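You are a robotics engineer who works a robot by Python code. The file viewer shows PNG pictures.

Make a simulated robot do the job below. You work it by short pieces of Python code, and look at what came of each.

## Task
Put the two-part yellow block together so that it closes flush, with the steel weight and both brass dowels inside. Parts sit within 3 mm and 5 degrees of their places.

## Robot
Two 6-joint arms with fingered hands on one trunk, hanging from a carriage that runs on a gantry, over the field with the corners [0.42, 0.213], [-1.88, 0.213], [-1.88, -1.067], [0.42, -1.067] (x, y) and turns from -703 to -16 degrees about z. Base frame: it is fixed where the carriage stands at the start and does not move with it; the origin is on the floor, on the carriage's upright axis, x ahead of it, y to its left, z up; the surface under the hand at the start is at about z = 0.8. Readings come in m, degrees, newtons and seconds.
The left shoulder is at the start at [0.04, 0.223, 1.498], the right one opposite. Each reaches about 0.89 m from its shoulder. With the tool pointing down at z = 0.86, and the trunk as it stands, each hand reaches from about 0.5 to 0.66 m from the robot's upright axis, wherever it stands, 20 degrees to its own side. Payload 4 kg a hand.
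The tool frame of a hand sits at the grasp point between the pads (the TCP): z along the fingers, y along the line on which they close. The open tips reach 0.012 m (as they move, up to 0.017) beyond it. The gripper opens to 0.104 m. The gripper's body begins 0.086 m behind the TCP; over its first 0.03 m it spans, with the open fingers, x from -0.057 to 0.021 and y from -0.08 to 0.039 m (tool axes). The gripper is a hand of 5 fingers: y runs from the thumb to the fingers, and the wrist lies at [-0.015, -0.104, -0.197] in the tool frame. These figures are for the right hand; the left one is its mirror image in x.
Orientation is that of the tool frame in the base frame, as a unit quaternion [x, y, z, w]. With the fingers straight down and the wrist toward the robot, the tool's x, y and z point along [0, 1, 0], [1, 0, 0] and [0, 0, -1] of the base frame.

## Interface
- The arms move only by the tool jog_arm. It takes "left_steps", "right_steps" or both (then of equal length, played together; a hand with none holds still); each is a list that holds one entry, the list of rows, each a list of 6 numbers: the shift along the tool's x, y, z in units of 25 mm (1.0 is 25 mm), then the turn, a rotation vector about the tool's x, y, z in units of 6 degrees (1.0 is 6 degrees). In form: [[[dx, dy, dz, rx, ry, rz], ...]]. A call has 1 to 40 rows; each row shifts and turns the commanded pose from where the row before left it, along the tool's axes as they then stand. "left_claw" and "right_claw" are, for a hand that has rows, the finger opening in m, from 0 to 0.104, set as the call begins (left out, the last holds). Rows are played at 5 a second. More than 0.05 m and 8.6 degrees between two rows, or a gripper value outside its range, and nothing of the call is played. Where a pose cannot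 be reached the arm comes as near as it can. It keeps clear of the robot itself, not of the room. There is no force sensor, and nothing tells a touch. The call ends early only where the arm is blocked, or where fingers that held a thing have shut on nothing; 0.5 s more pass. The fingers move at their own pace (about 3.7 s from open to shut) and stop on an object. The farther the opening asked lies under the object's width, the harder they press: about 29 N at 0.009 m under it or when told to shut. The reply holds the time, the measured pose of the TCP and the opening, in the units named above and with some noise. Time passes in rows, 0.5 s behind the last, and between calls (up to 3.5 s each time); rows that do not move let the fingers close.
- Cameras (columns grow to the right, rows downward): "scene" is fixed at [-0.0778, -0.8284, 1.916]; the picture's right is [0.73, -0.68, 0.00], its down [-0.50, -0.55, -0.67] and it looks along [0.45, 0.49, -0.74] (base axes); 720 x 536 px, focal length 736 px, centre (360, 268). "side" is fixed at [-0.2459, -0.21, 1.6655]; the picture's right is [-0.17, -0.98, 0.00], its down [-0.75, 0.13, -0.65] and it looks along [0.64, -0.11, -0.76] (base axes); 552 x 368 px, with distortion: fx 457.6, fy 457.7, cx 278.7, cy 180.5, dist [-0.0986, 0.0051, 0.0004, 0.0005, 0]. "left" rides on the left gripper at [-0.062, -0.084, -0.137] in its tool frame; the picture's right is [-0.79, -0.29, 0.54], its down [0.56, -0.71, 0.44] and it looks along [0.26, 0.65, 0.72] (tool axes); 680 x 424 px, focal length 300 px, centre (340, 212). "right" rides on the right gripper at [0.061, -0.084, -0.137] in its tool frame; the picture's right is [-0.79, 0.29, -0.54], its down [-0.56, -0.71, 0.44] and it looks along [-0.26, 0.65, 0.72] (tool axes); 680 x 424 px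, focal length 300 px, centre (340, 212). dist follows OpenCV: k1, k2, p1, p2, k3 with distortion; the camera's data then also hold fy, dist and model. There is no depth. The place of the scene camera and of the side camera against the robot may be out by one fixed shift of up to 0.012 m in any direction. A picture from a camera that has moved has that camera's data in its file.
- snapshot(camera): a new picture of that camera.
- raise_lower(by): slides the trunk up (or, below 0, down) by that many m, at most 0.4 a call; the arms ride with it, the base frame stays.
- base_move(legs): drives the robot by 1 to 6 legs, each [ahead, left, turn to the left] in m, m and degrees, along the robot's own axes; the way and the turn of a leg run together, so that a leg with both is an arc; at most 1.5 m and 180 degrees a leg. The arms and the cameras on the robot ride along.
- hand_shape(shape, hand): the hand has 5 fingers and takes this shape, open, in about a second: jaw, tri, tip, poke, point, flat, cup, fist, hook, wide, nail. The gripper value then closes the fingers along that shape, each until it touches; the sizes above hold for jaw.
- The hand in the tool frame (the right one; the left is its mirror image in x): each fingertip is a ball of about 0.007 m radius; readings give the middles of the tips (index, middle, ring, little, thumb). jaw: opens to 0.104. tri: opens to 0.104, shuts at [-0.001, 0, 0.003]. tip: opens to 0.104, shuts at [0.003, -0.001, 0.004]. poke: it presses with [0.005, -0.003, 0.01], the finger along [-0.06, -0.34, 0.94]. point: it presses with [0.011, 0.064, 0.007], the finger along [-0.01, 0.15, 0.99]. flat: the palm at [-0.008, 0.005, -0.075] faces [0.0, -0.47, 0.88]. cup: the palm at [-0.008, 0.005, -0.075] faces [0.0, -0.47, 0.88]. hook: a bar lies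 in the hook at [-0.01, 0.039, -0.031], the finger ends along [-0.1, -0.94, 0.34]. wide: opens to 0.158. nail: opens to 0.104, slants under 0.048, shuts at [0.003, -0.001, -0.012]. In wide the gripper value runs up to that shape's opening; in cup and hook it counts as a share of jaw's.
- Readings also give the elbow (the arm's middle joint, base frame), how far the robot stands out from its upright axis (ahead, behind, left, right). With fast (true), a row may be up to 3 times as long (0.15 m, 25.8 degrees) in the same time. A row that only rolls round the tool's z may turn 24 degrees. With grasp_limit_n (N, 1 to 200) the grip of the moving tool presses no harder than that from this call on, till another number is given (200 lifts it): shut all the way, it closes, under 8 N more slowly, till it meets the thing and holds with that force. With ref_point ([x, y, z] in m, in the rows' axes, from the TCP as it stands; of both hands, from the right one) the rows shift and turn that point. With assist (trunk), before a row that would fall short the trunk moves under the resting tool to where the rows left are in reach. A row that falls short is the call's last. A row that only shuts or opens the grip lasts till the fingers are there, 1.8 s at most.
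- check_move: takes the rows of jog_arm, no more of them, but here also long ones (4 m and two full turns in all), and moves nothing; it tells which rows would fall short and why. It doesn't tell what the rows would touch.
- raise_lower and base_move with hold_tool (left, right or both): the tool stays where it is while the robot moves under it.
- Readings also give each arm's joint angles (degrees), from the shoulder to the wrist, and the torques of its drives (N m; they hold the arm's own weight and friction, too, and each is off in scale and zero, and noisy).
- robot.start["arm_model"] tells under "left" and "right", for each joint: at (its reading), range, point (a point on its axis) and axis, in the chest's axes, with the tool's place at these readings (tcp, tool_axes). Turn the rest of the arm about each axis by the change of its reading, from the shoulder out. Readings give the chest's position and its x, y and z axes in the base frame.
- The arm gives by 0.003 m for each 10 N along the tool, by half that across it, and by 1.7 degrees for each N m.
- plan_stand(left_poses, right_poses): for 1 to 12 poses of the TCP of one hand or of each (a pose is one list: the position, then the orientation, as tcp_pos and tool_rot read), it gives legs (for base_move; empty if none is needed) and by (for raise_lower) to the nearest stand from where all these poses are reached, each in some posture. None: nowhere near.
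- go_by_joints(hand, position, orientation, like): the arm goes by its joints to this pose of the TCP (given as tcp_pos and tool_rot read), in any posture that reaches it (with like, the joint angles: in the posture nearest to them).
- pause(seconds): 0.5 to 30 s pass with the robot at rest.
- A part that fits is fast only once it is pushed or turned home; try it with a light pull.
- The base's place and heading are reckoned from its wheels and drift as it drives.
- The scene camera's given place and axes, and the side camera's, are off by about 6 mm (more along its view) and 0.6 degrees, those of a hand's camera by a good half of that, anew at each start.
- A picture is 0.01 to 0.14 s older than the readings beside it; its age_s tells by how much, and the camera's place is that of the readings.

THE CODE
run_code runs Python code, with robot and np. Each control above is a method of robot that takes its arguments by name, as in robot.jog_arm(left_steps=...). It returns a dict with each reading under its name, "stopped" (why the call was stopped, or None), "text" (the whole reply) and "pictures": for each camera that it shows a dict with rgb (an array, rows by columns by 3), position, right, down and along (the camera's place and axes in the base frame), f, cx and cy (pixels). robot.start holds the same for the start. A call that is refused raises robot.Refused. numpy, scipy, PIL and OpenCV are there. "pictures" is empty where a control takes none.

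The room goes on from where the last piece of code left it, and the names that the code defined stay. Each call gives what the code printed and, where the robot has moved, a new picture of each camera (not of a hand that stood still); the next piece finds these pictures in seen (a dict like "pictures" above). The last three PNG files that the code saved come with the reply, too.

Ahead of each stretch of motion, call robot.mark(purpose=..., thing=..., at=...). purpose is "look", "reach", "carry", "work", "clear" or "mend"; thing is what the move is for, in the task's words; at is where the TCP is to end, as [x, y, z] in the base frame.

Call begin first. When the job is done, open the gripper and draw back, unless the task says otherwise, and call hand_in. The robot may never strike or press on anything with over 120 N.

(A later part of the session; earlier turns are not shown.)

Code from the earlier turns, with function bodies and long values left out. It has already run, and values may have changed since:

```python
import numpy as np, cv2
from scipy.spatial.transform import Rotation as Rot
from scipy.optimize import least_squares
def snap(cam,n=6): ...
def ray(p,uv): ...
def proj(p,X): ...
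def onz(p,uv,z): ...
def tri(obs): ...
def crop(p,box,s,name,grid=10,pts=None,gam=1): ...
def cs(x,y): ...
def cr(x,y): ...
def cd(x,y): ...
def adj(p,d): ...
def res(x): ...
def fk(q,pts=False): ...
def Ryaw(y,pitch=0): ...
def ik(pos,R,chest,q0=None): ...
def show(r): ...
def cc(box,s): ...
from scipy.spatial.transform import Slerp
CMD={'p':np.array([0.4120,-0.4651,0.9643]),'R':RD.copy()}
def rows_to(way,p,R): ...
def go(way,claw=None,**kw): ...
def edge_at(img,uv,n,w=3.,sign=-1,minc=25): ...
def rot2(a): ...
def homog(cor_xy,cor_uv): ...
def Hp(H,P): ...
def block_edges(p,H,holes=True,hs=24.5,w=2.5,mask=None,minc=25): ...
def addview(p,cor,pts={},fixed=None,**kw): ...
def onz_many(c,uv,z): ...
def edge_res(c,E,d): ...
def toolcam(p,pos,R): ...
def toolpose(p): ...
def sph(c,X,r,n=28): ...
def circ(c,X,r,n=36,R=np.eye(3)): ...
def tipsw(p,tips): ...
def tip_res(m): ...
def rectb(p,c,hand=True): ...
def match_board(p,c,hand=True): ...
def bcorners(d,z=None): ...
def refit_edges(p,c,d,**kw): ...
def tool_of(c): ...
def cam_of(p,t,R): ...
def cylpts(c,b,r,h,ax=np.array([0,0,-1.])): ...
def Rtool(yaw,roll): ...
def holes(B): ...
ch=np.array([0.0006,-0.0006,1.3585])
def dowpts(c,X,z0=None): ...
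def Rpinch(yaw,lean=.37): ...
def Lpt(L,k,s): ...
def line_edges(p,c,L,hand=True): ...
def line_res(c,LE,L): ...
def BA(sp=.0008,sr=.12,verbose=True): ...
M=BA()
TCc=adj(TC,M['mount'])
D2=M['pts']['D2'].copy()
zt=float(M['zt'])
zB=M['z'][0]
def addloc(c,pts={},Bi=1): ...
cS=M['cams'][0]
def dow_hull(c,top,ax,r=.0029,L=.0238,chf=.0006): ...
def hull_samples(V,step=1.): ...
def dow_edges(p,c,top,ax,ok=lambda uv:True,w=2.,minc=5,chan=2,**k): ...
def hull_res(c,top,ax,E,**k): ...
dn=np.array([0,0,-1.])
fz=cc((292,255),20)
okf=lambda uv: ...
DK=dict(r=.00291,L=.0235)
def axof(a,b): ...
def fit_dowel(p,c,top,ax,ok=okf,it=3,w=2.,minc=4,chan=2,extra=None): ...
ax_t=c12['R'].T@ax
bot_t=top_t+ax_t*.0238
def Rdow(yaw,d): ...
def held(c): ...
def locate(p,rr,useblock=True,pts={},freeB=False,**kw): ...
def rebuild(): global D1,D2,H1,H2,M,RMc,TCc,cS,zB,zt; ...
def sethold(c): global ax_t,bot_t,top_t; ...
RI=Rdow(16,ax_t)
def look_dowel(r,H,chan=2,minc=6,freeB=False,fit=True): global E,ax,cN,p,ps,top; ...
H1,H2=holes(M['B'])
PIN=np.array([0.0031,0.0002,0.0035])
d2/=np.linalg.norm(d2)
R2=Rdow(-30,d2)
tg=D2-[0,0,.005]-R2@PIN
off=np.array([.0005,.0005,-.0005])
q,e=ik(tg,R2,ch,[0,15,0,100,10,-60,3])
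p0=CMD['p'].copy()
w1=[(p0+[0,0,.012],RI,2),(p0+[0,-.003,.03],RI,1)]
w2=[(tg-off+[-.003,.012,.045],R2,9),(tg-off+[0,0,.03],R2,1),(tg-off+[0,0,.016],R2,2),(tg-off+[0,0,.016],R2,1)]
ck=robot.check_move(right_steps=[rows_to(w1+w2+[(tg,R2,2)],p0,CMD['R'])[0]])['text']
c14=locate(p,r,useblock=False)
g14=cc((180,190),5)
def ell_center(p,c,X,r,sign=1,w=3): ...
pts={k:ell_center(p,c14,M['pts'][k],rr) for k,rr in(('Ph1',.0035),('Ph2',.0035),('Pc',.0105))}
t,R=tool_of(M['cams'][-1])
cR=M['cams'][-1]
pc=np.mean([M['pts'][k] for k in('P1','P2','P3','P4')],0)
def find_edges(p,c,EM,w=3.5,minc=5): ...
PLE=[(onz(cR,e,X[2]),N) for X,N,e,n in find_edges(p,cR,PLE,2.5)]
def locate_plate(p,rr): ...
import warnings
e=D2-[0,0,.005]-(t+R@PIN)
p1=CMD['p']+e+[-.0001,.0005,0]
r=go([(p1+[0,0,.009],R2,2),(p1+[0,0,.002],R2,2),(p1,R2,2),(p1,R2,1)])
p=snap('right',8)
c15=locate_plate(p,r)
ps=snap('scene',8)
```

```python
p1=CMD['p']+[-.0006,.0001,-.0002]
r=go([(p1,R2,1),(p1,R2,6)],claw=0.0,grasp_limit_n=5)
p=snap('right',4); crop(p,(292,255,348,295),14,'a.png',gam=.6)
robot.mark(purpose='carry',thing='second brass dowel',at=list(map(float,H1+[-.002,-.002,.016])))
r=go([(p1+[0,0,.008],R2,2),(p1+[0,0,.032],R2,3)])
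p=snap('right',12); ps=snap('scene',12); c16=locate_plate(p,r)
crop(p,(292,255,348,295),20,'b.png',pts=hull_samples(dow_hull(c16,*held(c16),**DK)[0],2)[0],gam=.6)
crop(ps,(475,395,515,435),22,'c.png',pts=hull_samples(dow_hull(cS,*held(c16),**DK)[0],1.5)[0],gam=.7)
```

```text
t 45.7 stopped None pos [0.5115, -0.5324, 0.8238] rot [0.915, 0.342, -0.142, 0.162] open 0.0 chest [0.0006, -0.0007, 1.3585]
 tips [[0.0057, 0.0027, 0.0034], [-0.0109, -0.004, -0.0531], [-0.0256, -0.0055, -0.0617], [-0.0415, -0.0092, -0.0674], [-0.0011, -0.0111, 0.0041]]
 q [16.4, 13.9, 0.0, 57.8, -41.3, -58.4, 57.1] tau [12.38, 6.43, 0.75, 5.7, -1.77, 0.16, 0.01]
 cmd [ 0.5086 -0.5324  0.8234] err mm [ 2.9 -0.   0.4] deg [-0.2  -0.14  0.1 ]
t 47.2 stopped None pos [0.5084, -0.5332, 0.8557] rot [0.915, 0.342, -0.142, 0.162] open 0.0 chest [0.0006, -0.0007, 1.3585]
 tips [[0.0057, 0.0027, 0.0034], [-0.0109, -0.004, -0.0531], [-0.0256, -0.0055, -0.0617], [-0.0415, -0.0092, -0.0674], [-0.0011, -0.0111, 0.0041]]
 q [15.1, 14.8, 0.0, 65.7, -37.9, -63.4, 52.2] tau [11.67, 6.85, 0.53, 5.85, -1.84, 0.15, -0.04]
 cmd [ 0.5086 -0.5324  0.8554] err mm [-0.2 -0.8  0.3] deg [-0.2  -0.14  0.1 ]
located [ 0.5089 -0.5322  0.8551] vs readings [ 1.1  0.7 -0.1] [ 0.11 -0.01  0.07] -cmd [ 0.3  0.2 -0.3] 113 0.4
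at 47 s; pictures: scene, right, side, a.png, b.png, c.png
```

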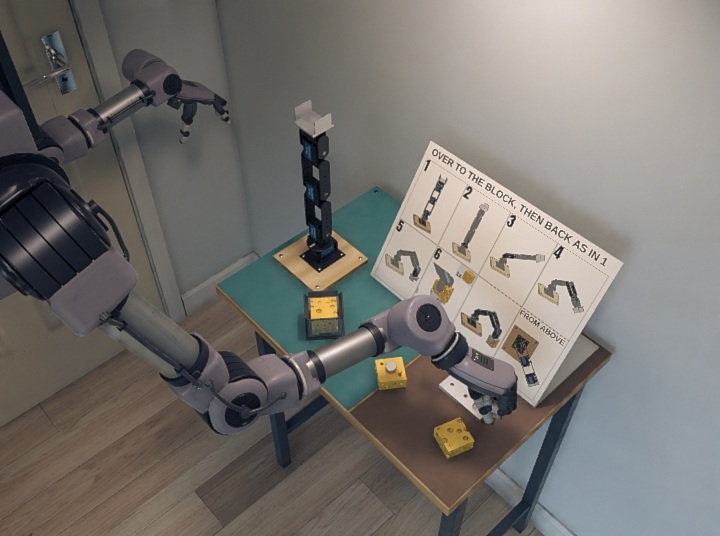

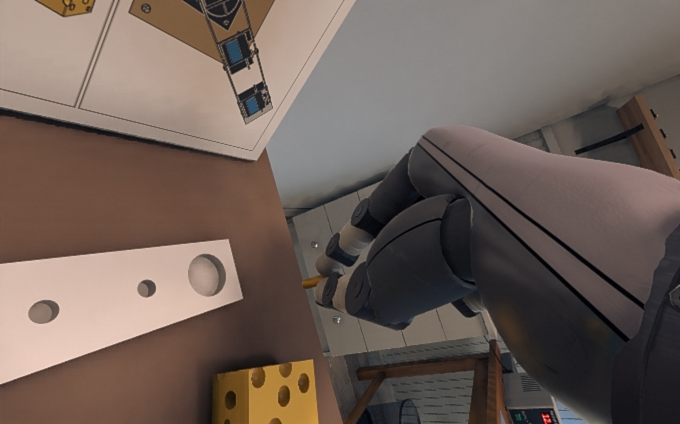

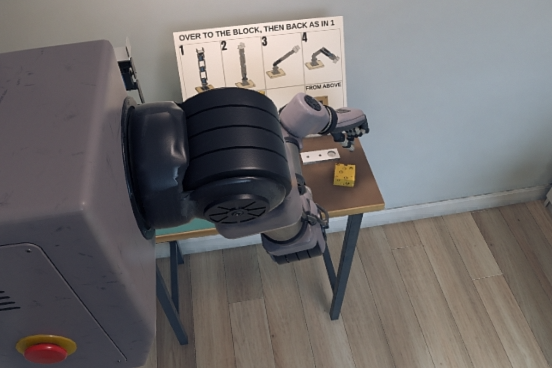

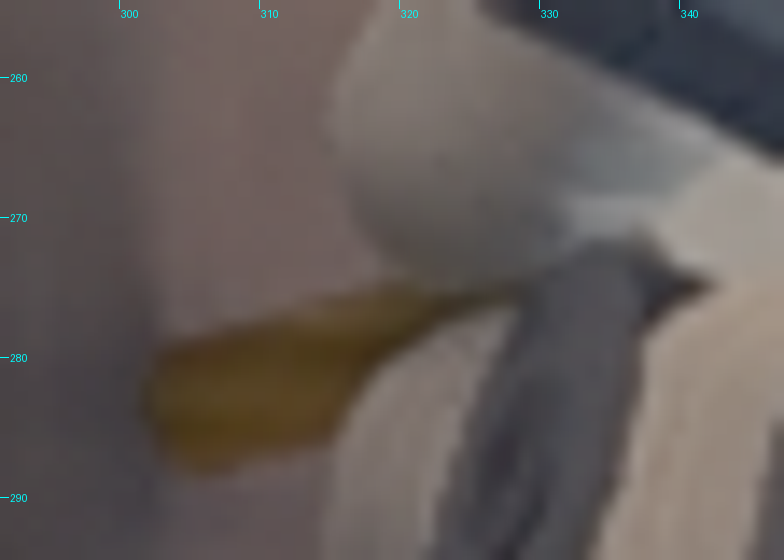

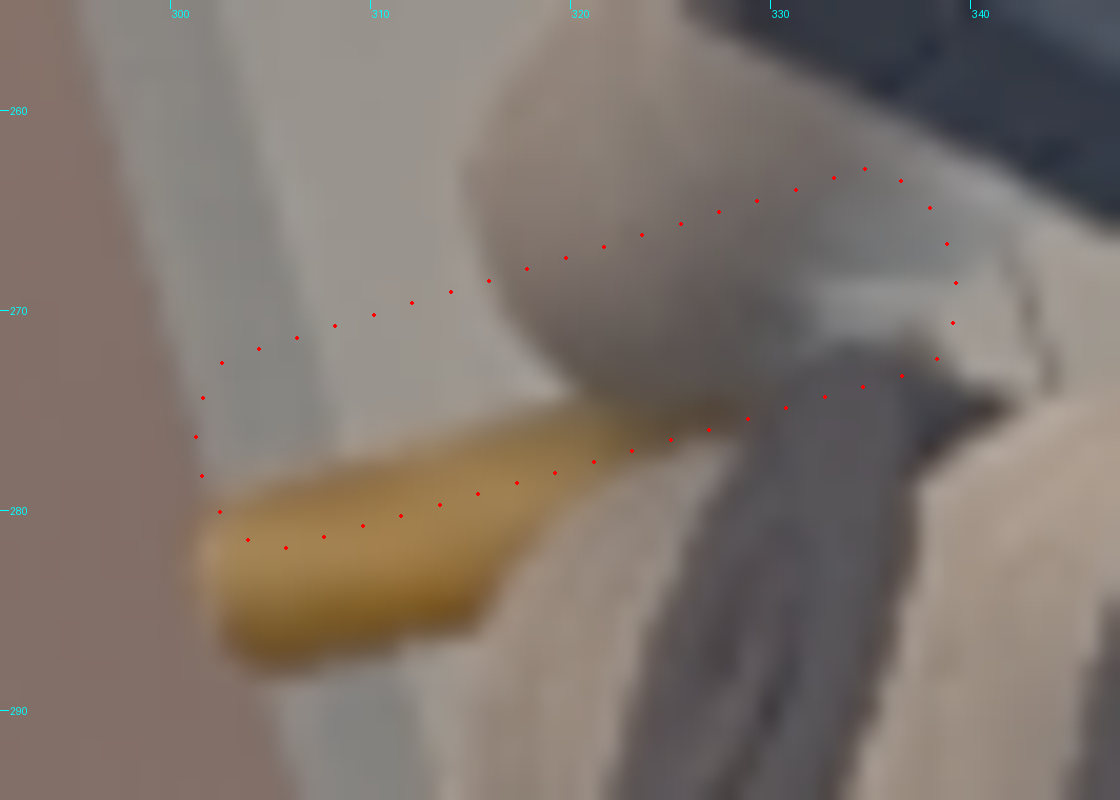

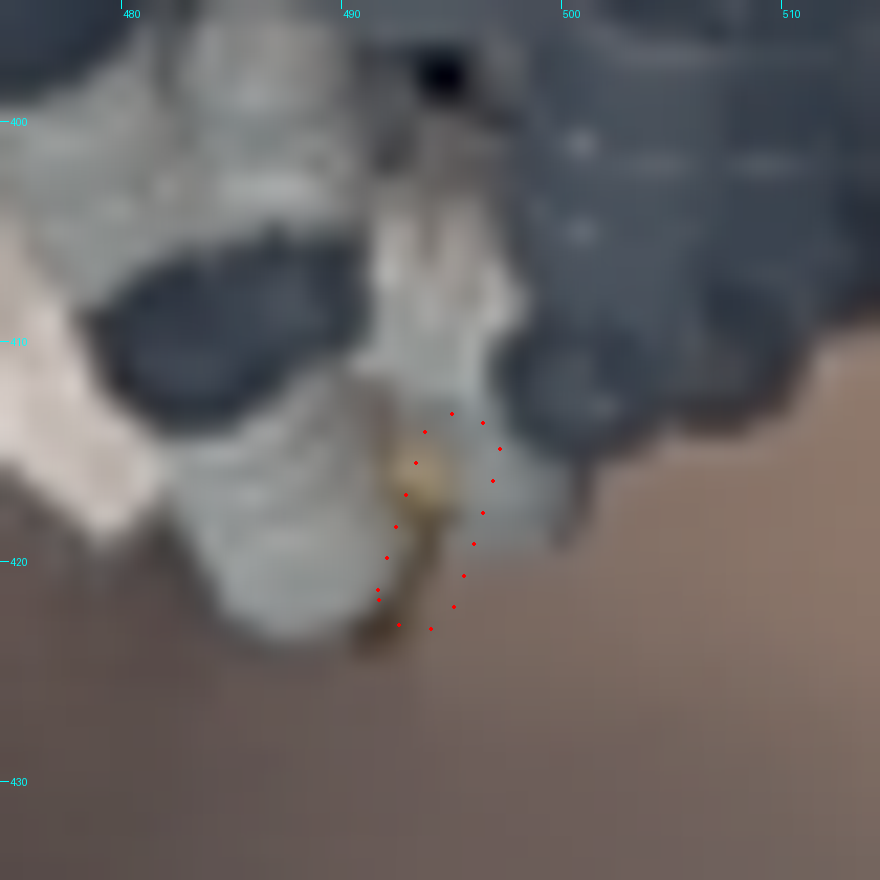

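```python
PIN=np.array([0.0026,-0.0038,0.0037])
THUMB=np.array([fz(*u) for u in[(440,800),(440,600),(520,470),(560,440),(560,0),(1120,0),(1120,800)]],np.float32)
t0,a0=held(c16); t0=t0+c16['R']@[-.0005,-.004,0]
fs=cc((475,395),22); dS2=cs(985,637)-proj(cS,D2)[0]; print(dS2)
st,sb=fs(422,470),fs(371,628)
top,ax,E=fit_dowel(p,c16,t0,a0,minc=8)
print(proj(cS,[top,top+ax*.0232])+dS2,st,sb)
top,ax,E=fit_dowel(p,c16,t0,a0,minc=8,extra=lambda t,a:((proj(cS,[t,t+a*.0232])+dS2-[st,sb])/.2).ravel())
print(proj(cS,[top,top+ax*.0232])+dS2,st,sb)
sethold(c16)
print('at grasp: bottom over table mm',(c15['t']+c15['R']@bot_t-[0,0,zt])[2]*1e3)
crop(p,(292,255,348,295),16,'a.png',pts=hull_samples(dow_hull(c16,*held(c16),**DK)[0],2)[0],gam=.6)
crop(ps,(475,400,510,435),22,'b.png',pts=hull_samples(dow_hull(cS,*held(c16),**DK)[0],1.5)[0]+dS2,gam=.7)
pd=snap('side',12)
crop(pd,(335,130,370,160),22,'c.png',pts=hull_samples(dow_hull(M['cams'][1],*held(c16),**DK)[0],1.5)[0],gam=.7)
```

```text
[ 0.13454166 -0.07490889]
n 35 rms 0.94 top-pin [-0.63 -0.22  0.58] bottom-pin [ -1.02  -8.27 -21.81] lean of bottom [ -1.  -19.8] sd [0.6 5.3]
[[492.58938522 416.7909772 ]
 [494.2750968  426.74446982]] [493.68181818 415.86363636] [491.36363636 423.04545455]
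n 35 rms 1.13 top-pin [-0.83 -1.79  5.91] bottom-pin [ -0.64  -1.97 -17.89] lean of bottom [ 0.5 -0.4] sd [0.6 1.3]
[[493.67860856 415.80025693]
 [491.94134142 423.02711522]] [493.68181818 415.86363636] [491.36363636 423.04545455]
in tool [-0.0012 -0.0019 -0.0008] [ 0.372 -0.187  0.909] [ 0.0076 -0.0064  0.0208]
at grasp: bottom over table mm 0.061469788163015515
at 47 s; pictures: a.png, b.png, c.png
```

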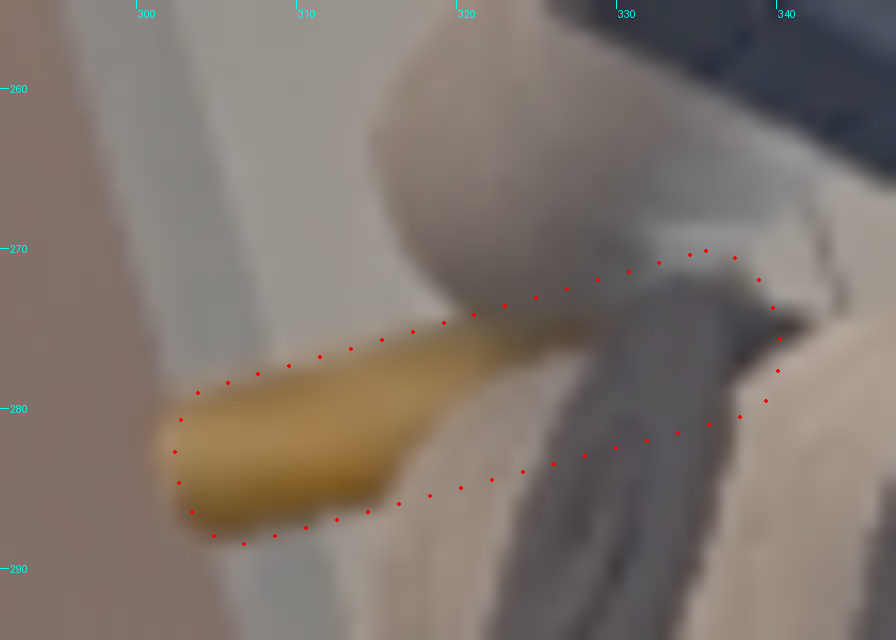

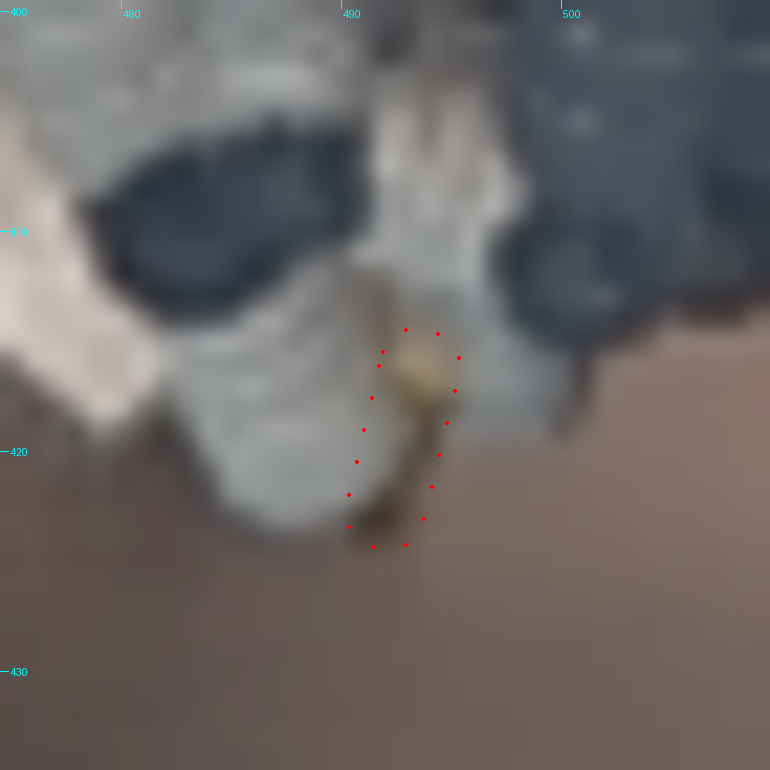

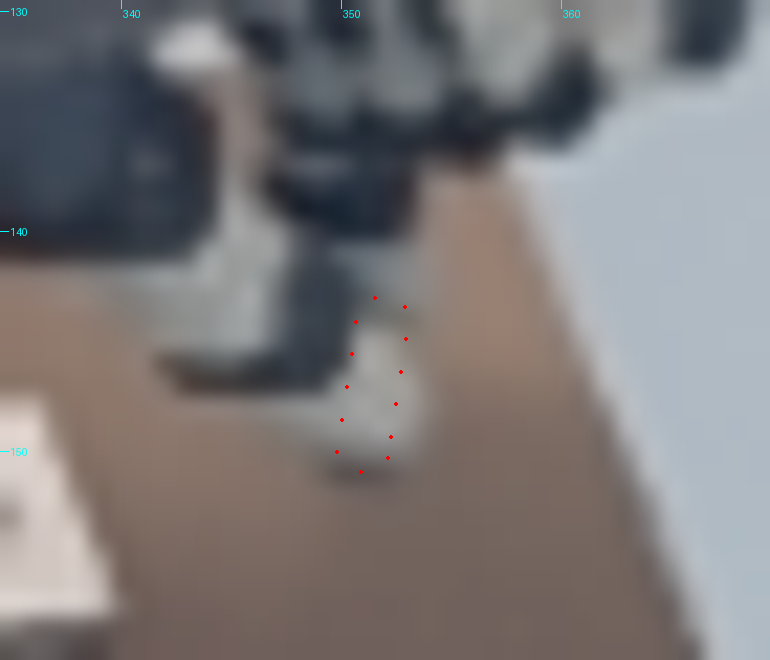

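```python
b=top+ax*.0238+[0.00004,.0006,0]; top=top+[0,.0003,0]; ax=(b-top)/np.linalg.norm(b-top); sethold(c16)
RI=Rdow(14,ax_t); off=np.array([.0004,.0008,-.0004])
tg=H1+[0,0,.003]-RI@bot_t-off
p0=CMD['p'].copy(); Rm=Slerp([0,1],Rot.from_matrix([CMD['R'],RI]))
way=[(np.r_[p0[:2]+.15*(tg-p0)[:2],.872],Rm(.15).as_matrix(),2),(np.r_[p0[:2]+.96*(tg-p0)[:2],.875],RI,9),(tg+[0,0,.017],RI,2),(tg,RI,4),(tg,RI,1)]
ck=robot.check_move(right_steps=[rows_to(way+[(tg-[0,0,.01],RI,1)],p0,CMD['R'])[0]])['text']; print(ck); assert ck.startswith('every row')
r=go(way)
SKIP=['c','h2']
look_dowel(r,H1,freeB=True)
```

```text
in tool [-0.0011 -0.0021 -0.001 ] [ 0.381 -0.194  0.904] [ 0.008  -0.0068  0.0206]
every row is in reach
right fingertips at the last pose, as now bent (base frame): [[0.465, -0.312, 0.836], [0.447, -0.304, 0.892], [0.442, -0.315, 0.905], [0.436, -0.327, 0.916], [0.451, -0.318, 0.836]]
t 50.9 stopped None pos [0.4609, -0.3149, 0.8513] rot [0.719, 0.66, -0.076, 0.204] open 0.0 chest [0.0006, -0.0007, 1.3585]
 tips [[0.0057, 0.0027, 0.0034], [-0.0109, -0.004, -0.0531], [-0.0256, -0.0055, -0.0617], [-0.0415, -0.0092, -0.0674], [-0.0011, -0.0111, 0.0041]]
 q [-8.8, -5.5, 0.0, 99.0, -34.0, -43.8, 8.5] tau [6.3, -0.06, 0.53, 6.33, -1.66, 0.9, 0.04]
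 cmd [ 0.4599 -0.3158  0.8508] err mm [1.  0.9 0.5] deg [0.14 0.07 0.1 ]
located [ 0.4612 -0.3152  0.8511] vs readings [ 0.4 -0.6  0.1] rot [-0.06 -0.06 -0.1 ] -cmd [1.4 0.6 0.4] n 61 11 18 rms 0.53 dB [0.67 0.74 0.82]
expected bottom - hole [ 0.96 -0.18  3.76] lean [-0.   0.1]
at 51 s; pictures: scene, right, side, a.png, b.png, c.png
```

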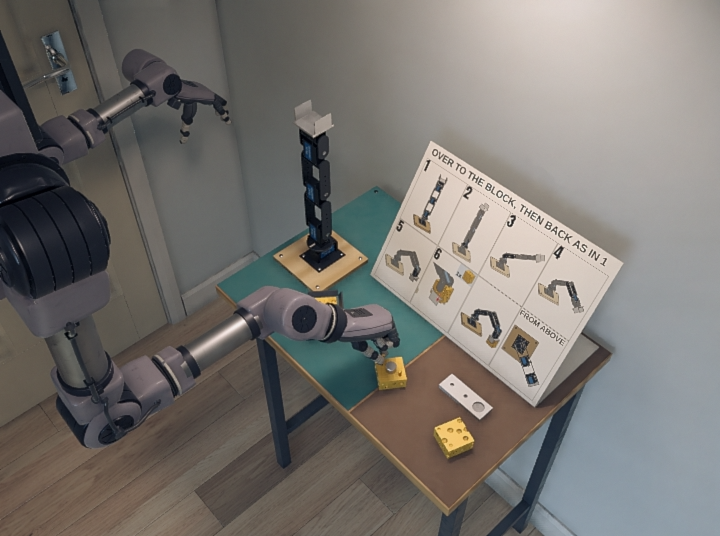

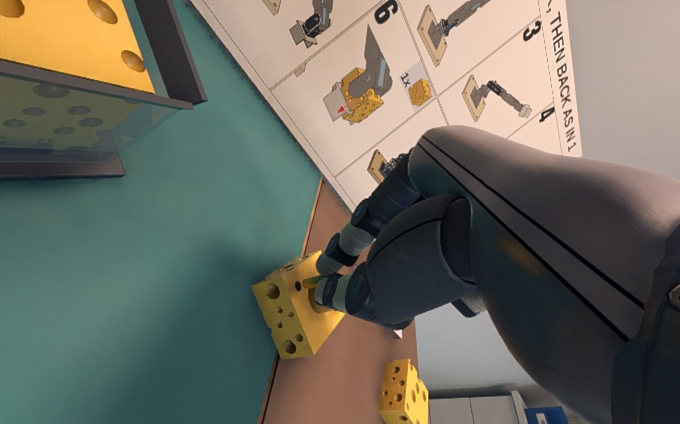

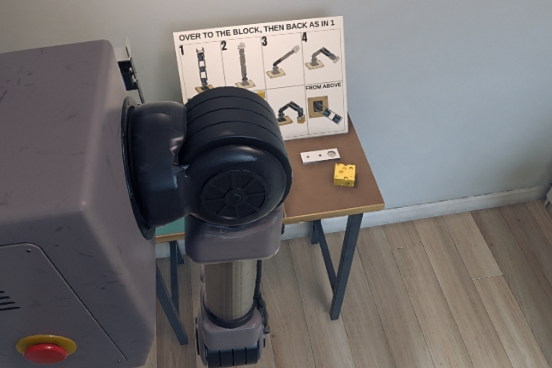

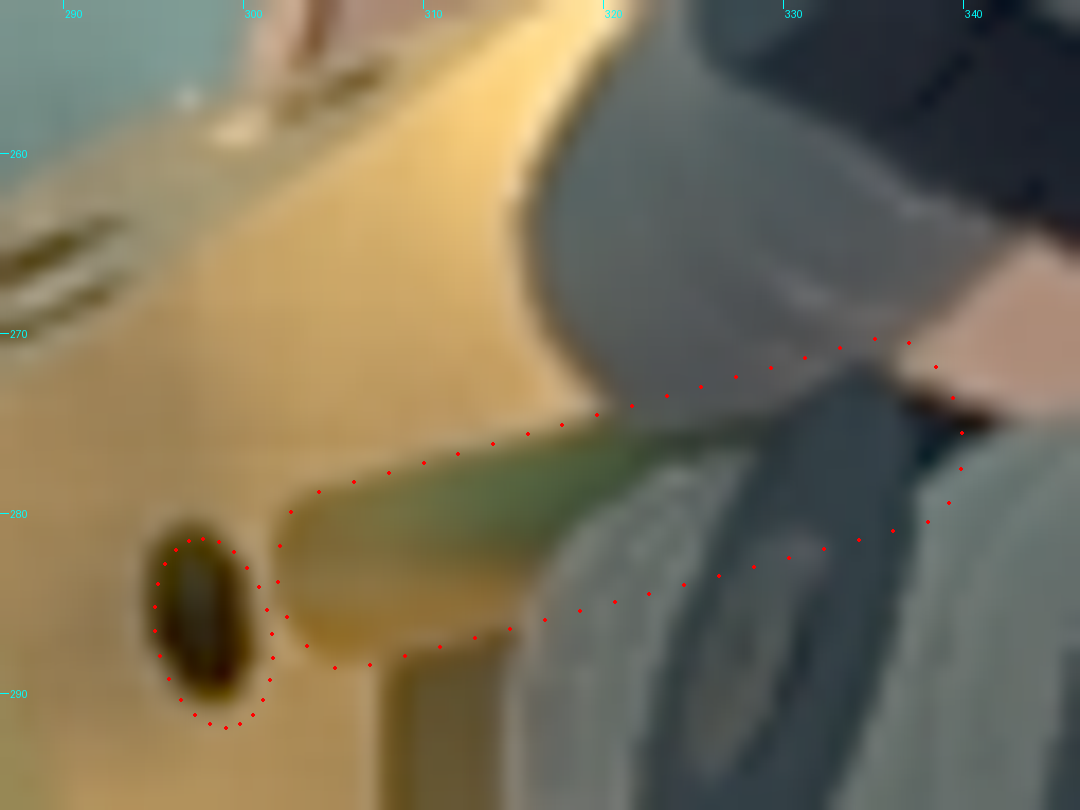

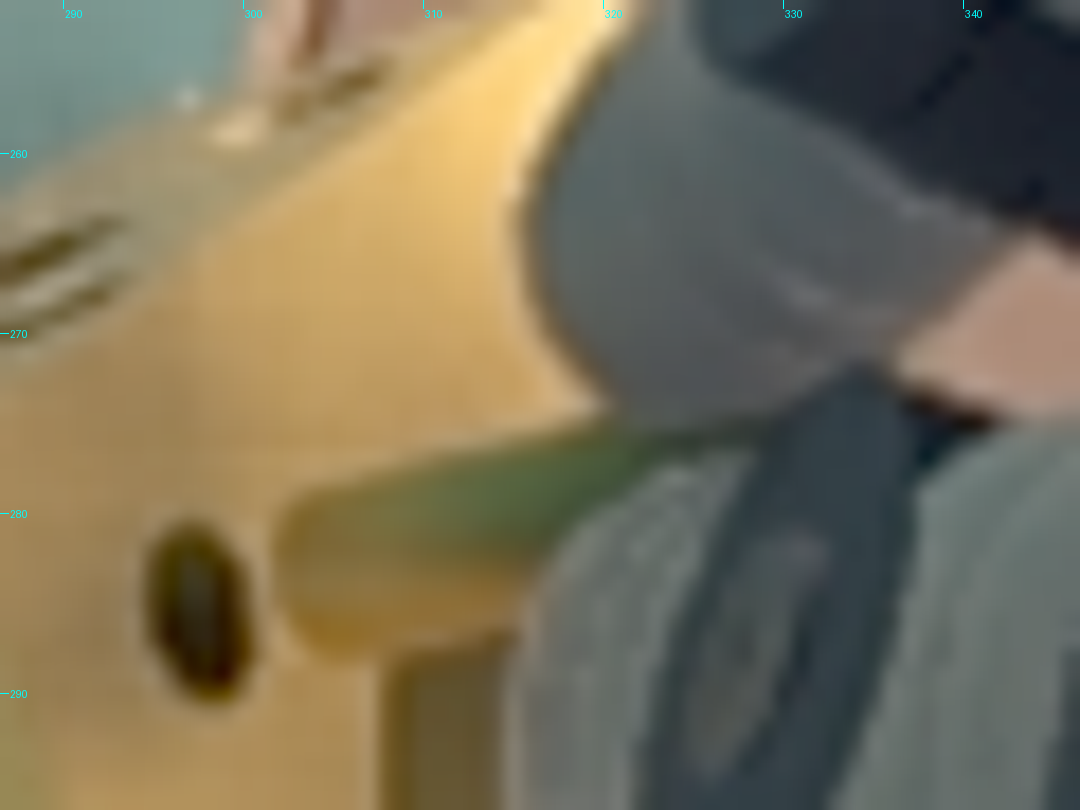

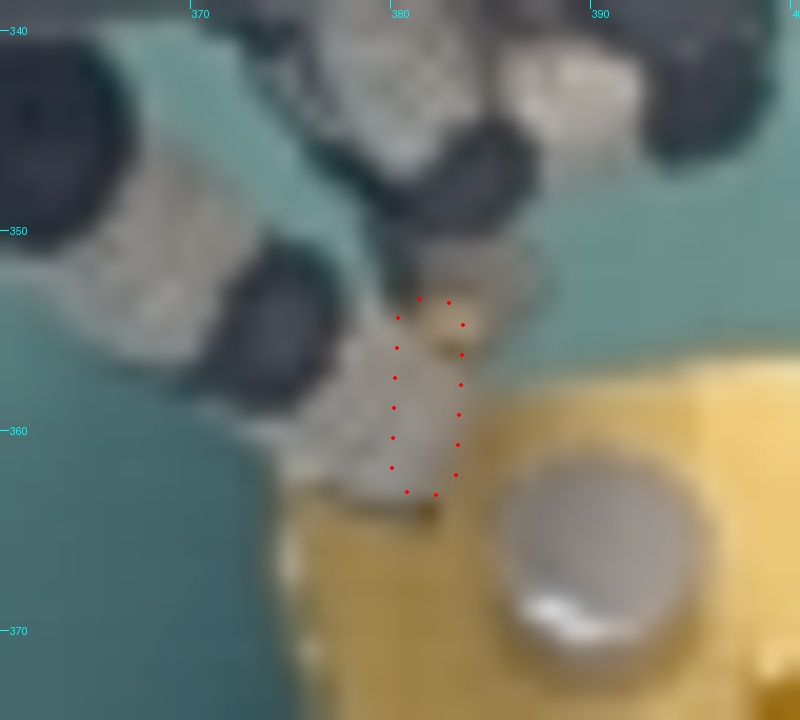

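```python
M['B']=cN['B'].copy(); H1,H2=holes(M['B'])
e=H1-(cN['t']+cN['R']@bot_t); print(e*1e3, (onz(cN,cc((287,252),18)(201,612),zB)-H1)*1e3)
p1=CMD['p']+e+[0,0,.0008]
r=go([(p1+[0,0,.001],RI,2),(p1,RI,1),(p1,RI,1)])
look_dowel(r,H1)
```

```text
[-0.56731108  0.87132976 -3.75676478] [-0.10747913  0.15306511  0.        ]
t 51.8 stopped None pos [0.4598, -0.3138, 0.8484] rot [0.72, 0.66, -0.075, 0.204] open 0.0 chest [0.0006, -0.0006, 1.3585]
 tips [[0.0057, 0.0027, 0.0034], [-0.0109, -0.004, -0.0531], [-0.0256, -0.0055, -0.0617], [-0.0415, -0.0092, -0.0674], [-0.0011, -0.0111, 0.0041]]
 q [-9.0, -5.5, 0.0, 98.5, -34.4, -43.2, 9.1] tau [6.18, -0.6, 0.55, 6.28, -1.7, 0.89, 0.0]
 cmd [ 0.4593 -0.3149  0.8478] err mm [0.5 1.1 0.6] deg [ 0.24 -0.02  0.05]
located [ 0.4604 -0.3143  0.8481] vs readings [ 0.8 -0.4 -0.4] rot [-0.09 -0.   -0.07] -cmd [1.1 0.6 0.3] n 52 12 19 rms 0.78 dB [ 0. -0. -0.]
expected bottom - hole [-0.21 -0.01  0.69] lean [0.  0.1]
at 52 s; pictures: scene, right, side, a.png, b.png, c.png
```

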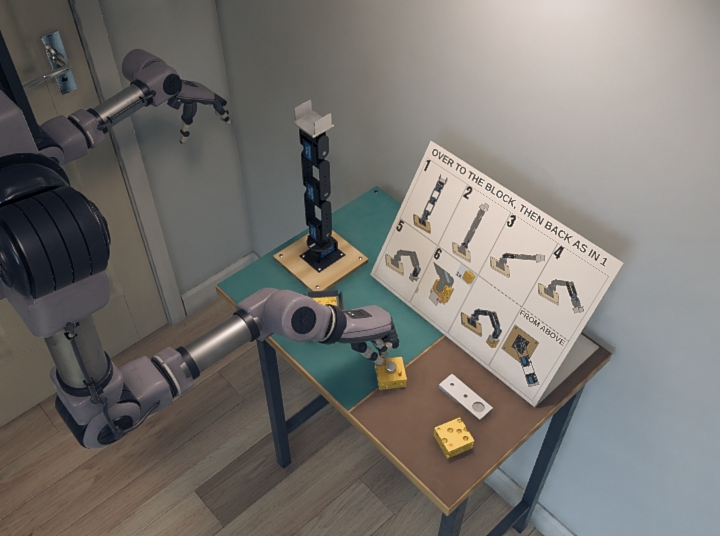

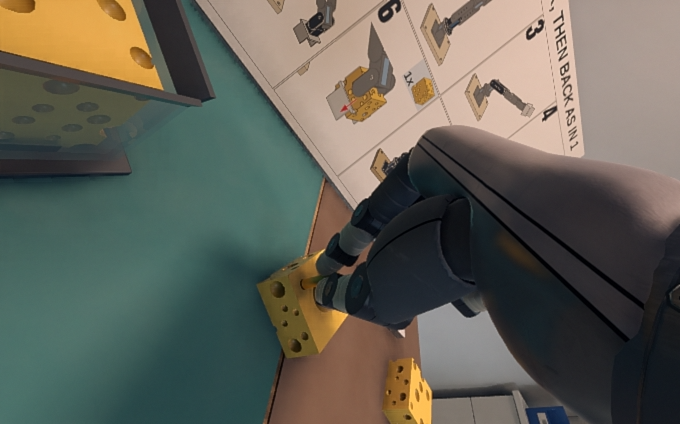

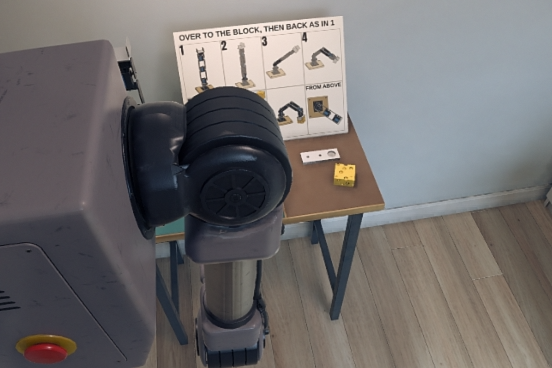

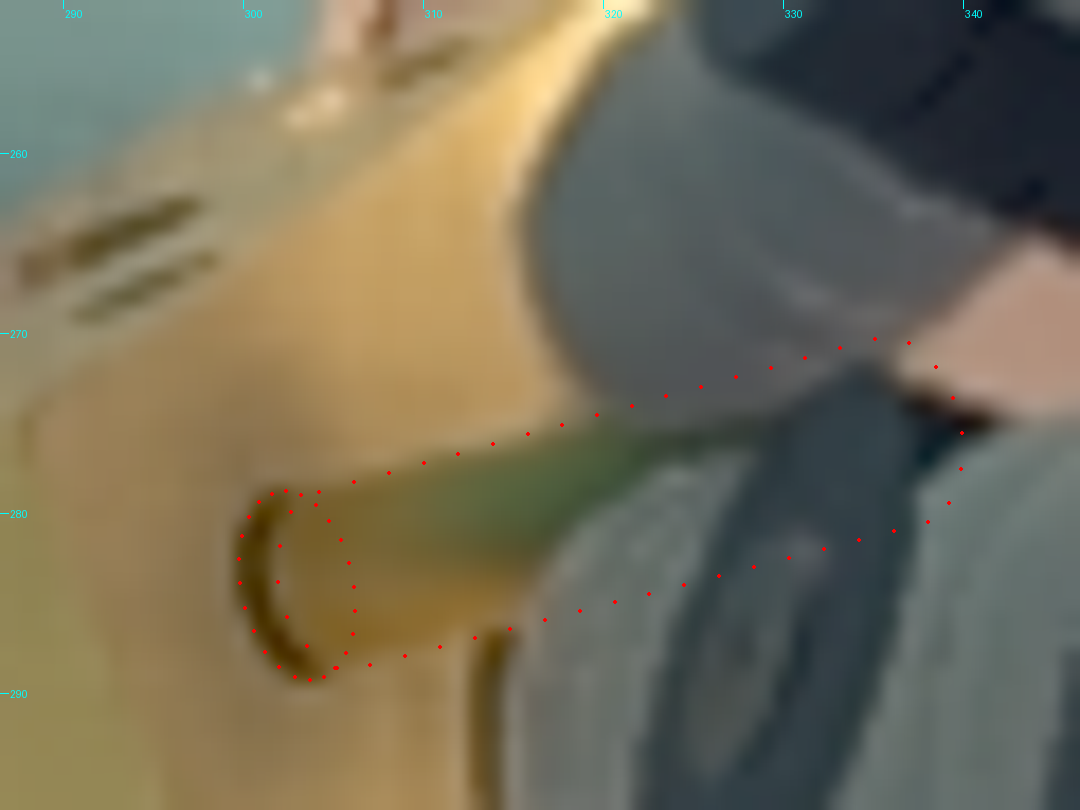

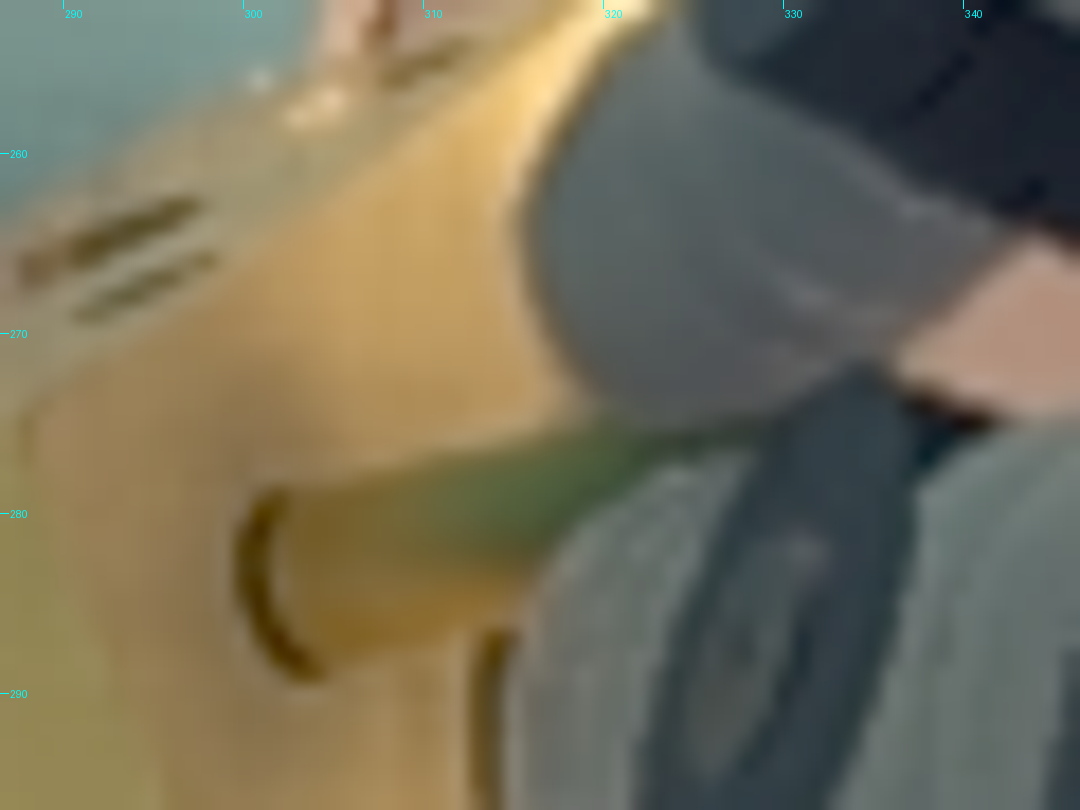

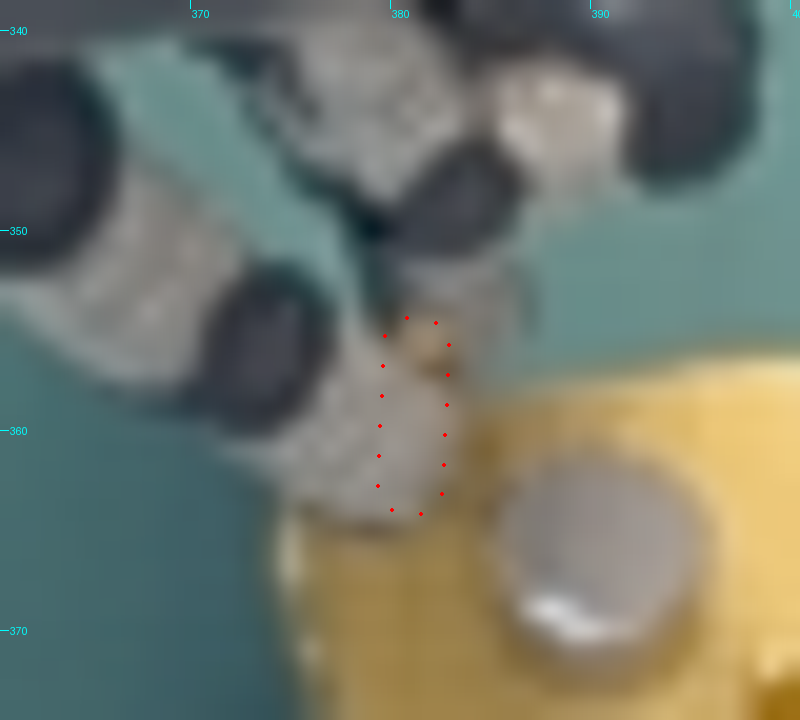

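```python
p1=CMD['p']+[.0001,0,-.0068]
r=go([(CMD['p']+[.0001,0,-.003],RI,3),(p1,RI,3),(p1,RI,1)])
SKIP=['c','h1','h2']
look_dowel(r,H1,freeB=True)
```

```text
t 53.4 stopped None pos [0.4598, -0.3161, 0.8414] rot [0.72, 0.659, -0.075, 0.204] open 0.0 chest [0.0006, -0.0008, 1.3585]
 tips [[0.0057, 0.0027, 0.0034], [-0.0109, -0.004, -0.0531], [-0.0256, -0.0055, -0.0617], [-0.0415, -0.0092, -0.0674], [-0.0011, -0.0111, 0.0041]]
 q [-9.0, -5.1, 0.0, 97.0, -35.0, -42.0, 10.4] tau [6.06, -0.05, 0.55, 6.44, -1.55, 0.79, -0.04]
 cmd [ 0.4594 -0.3149  0.841 ] err mm [ 0.4 -1.2  0.4] deg [ 0.23 -0.04 -0.03]
located [ 0.4602 -0.3155  0.8408] vs readings [ 0.9  0.7 -0.2] rot [-0.04  0.02  0.02] -cmd [ 0.8 -0.6 -0.2] n 31 12 17 rms 0.44 dB [-0.14 -0.7  -0.19]
expected bottom - hole [-0.43 -1.15 -6.56] lean [0.  0.1]
at 53 s; pictures: scene, right, side, a.png, b.png, c.png
```

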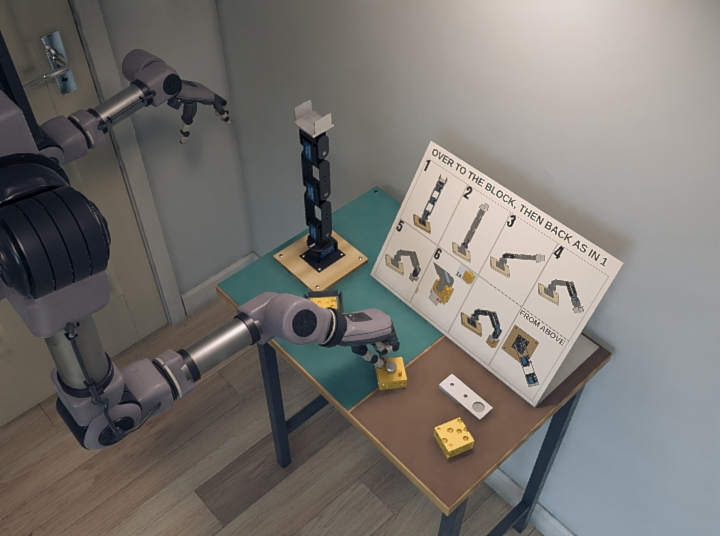

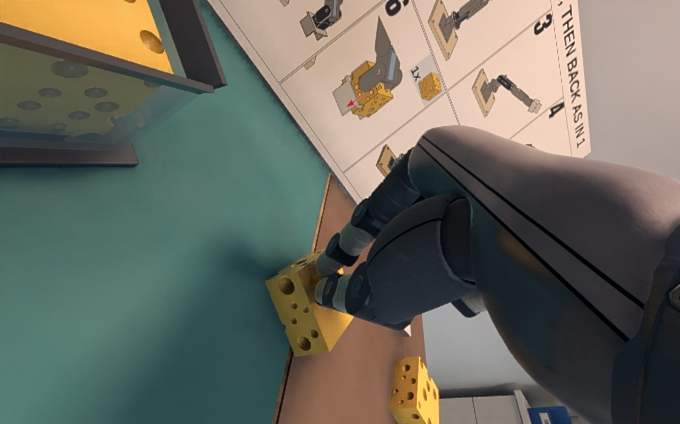

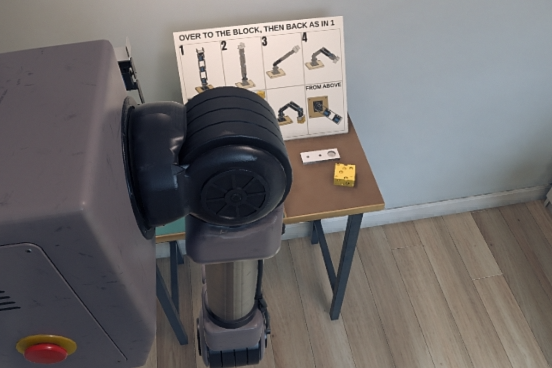

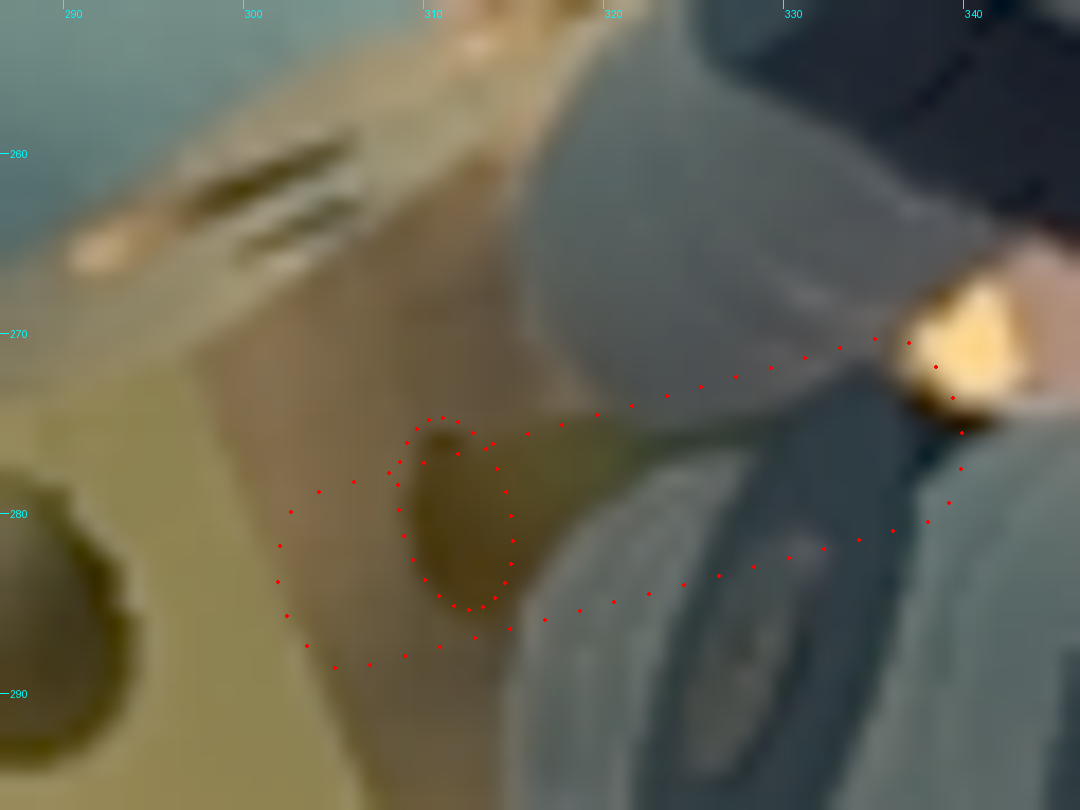

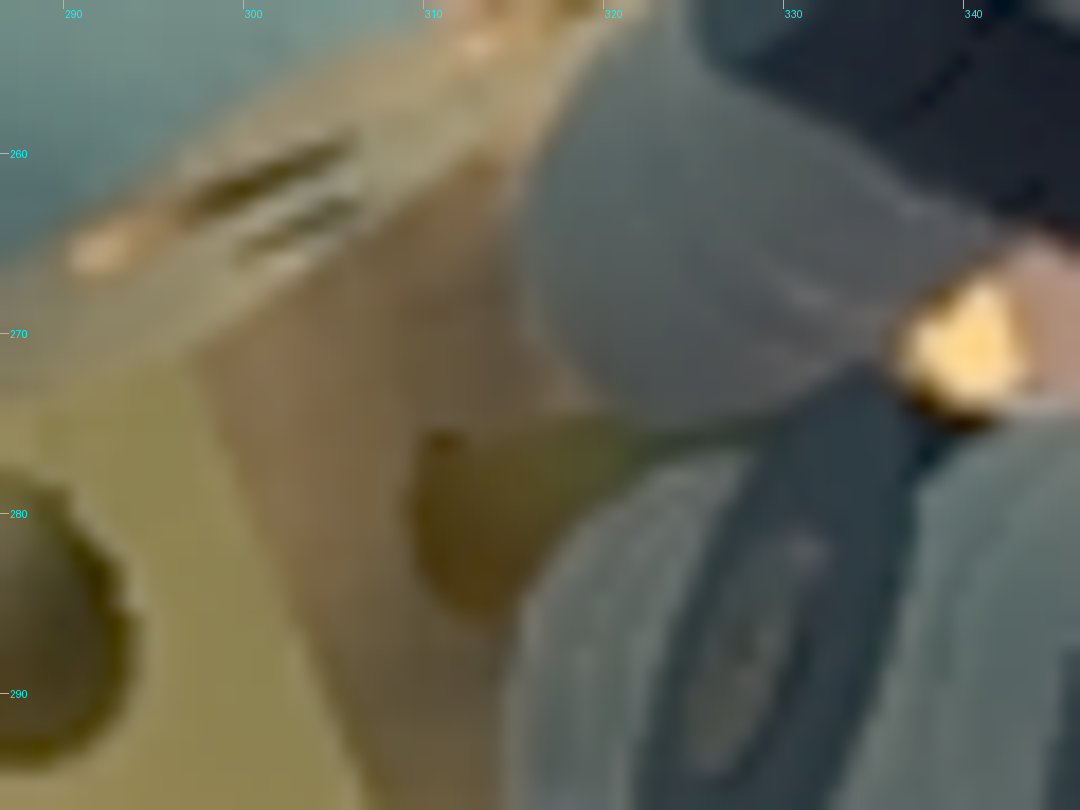

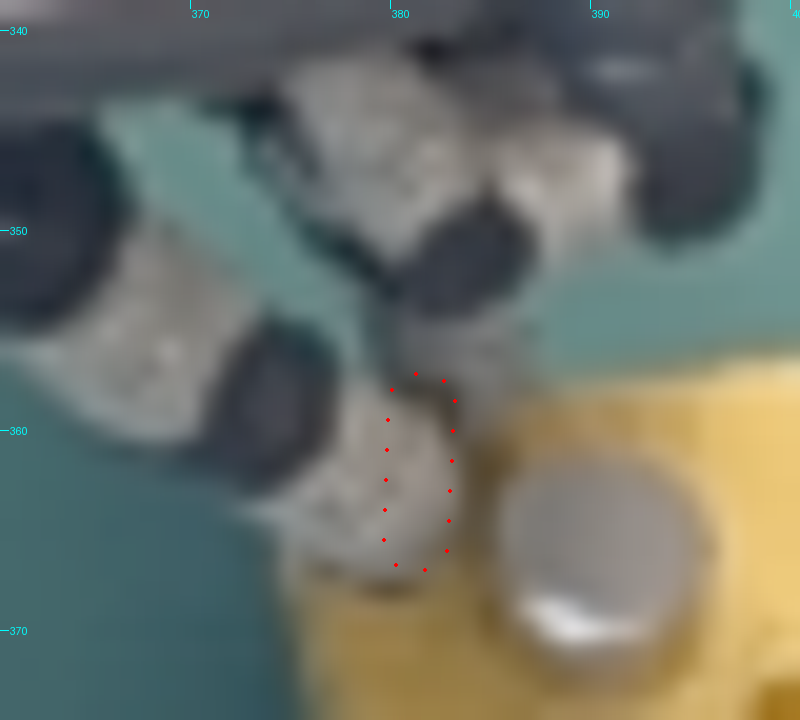

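```python
M['B']=cN['B'].copy(); H1,H2=holes(M['B'])
p1=CMD['p'].copy()
robot.mark(purpose='clear',thing='second brass dowel',at=list(map(float,p1+[0,-.003,.04])))
r=go([(p1,RI,2)],claw=0.02)
r=go([(p1+[0,0,.012],RI,2),(p1+[0,-.003,.04],RI,2)])
p=snap('right',8); cN=locate(p,r,freeB=True,minc=12); M['B']=cN['B'].copy(); H1,H2=holes(M['B'])
crop(p,(215,250,325,365),9,'a.png',pts=np.vstack([circ(cN,H1+[0,0,.0117],.0025,12),circ(cN,H2+[0,0,.0117],.0025,12),circ(cN,np.r_[M['B'][:2],zB+.0117],.0095,24)]),gam=.7)
```

```text
t 54.9 stopped None pos [0.4598, -0.3159, 0.8414] rot [0.72, 0.659, -0.075, 0.204] open 0.0192 chest [0.0006, -0.0007, 1.3585]
 tips [[0.0073, 0.0165, 0.005], [-0.01, -0.004, -0.0477], [-0.0264, -0.007, -0.0557], [-0.0423, -0.0104, -0.0623], [0.0001, -0.0187, 0.0034]]
 q [-9.0, -5.1, 0.0, 97.0, -35.0, -42.0, 10.4] tau [5.94, -0.28, 0.58, 6.27, -1.66, 0.82, 0.02]
 cmd [ 0.4594 -0.3149  0.841 ] err mm [ 0.4 -1.   0.4] deg [ 0.23 -0.04 -0.03]
t 56.2 stopped None pos [0.461, -0.3169, 0.8805] rot [0.72, 0.66, -0.075, 0.204] open 0.0188 chest [0.0006, -0.0007, 1.3585]
 tips [[0.0073, 0.0165, 0.005], [-0.01, -0.004, -0.0477], [-0.0264, -0.007, -0.0557], [-0.0423, -0.0104, -0.0623], [-0.0002, -0.0176, 0.0029]]
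 q [-8.6, -6.1, 0.0, 104.7, -31.3, -48.8, 4.0] tau [5.48, -0.82, 0.52, 6.33, -1.76, 0.98, 0.04]
 cmd [ 0.4594 -0.3179  0.881 ] err mm [ 1.6  1.  -0.5] deg [ 0.24 -0.02  0.05]
located [ 0.4609 -0.3165  0.8802] vs readings [ 0.8 -0.1 -0.5] rot [-0.03  0.01 -0.01] -cmd [ 1.5  1.4 -0.9] n 80 13 18 rms 0.77 dB [0.1  0.08 0.26]
at 56 s; pictures: scene, right, side, a.png
```

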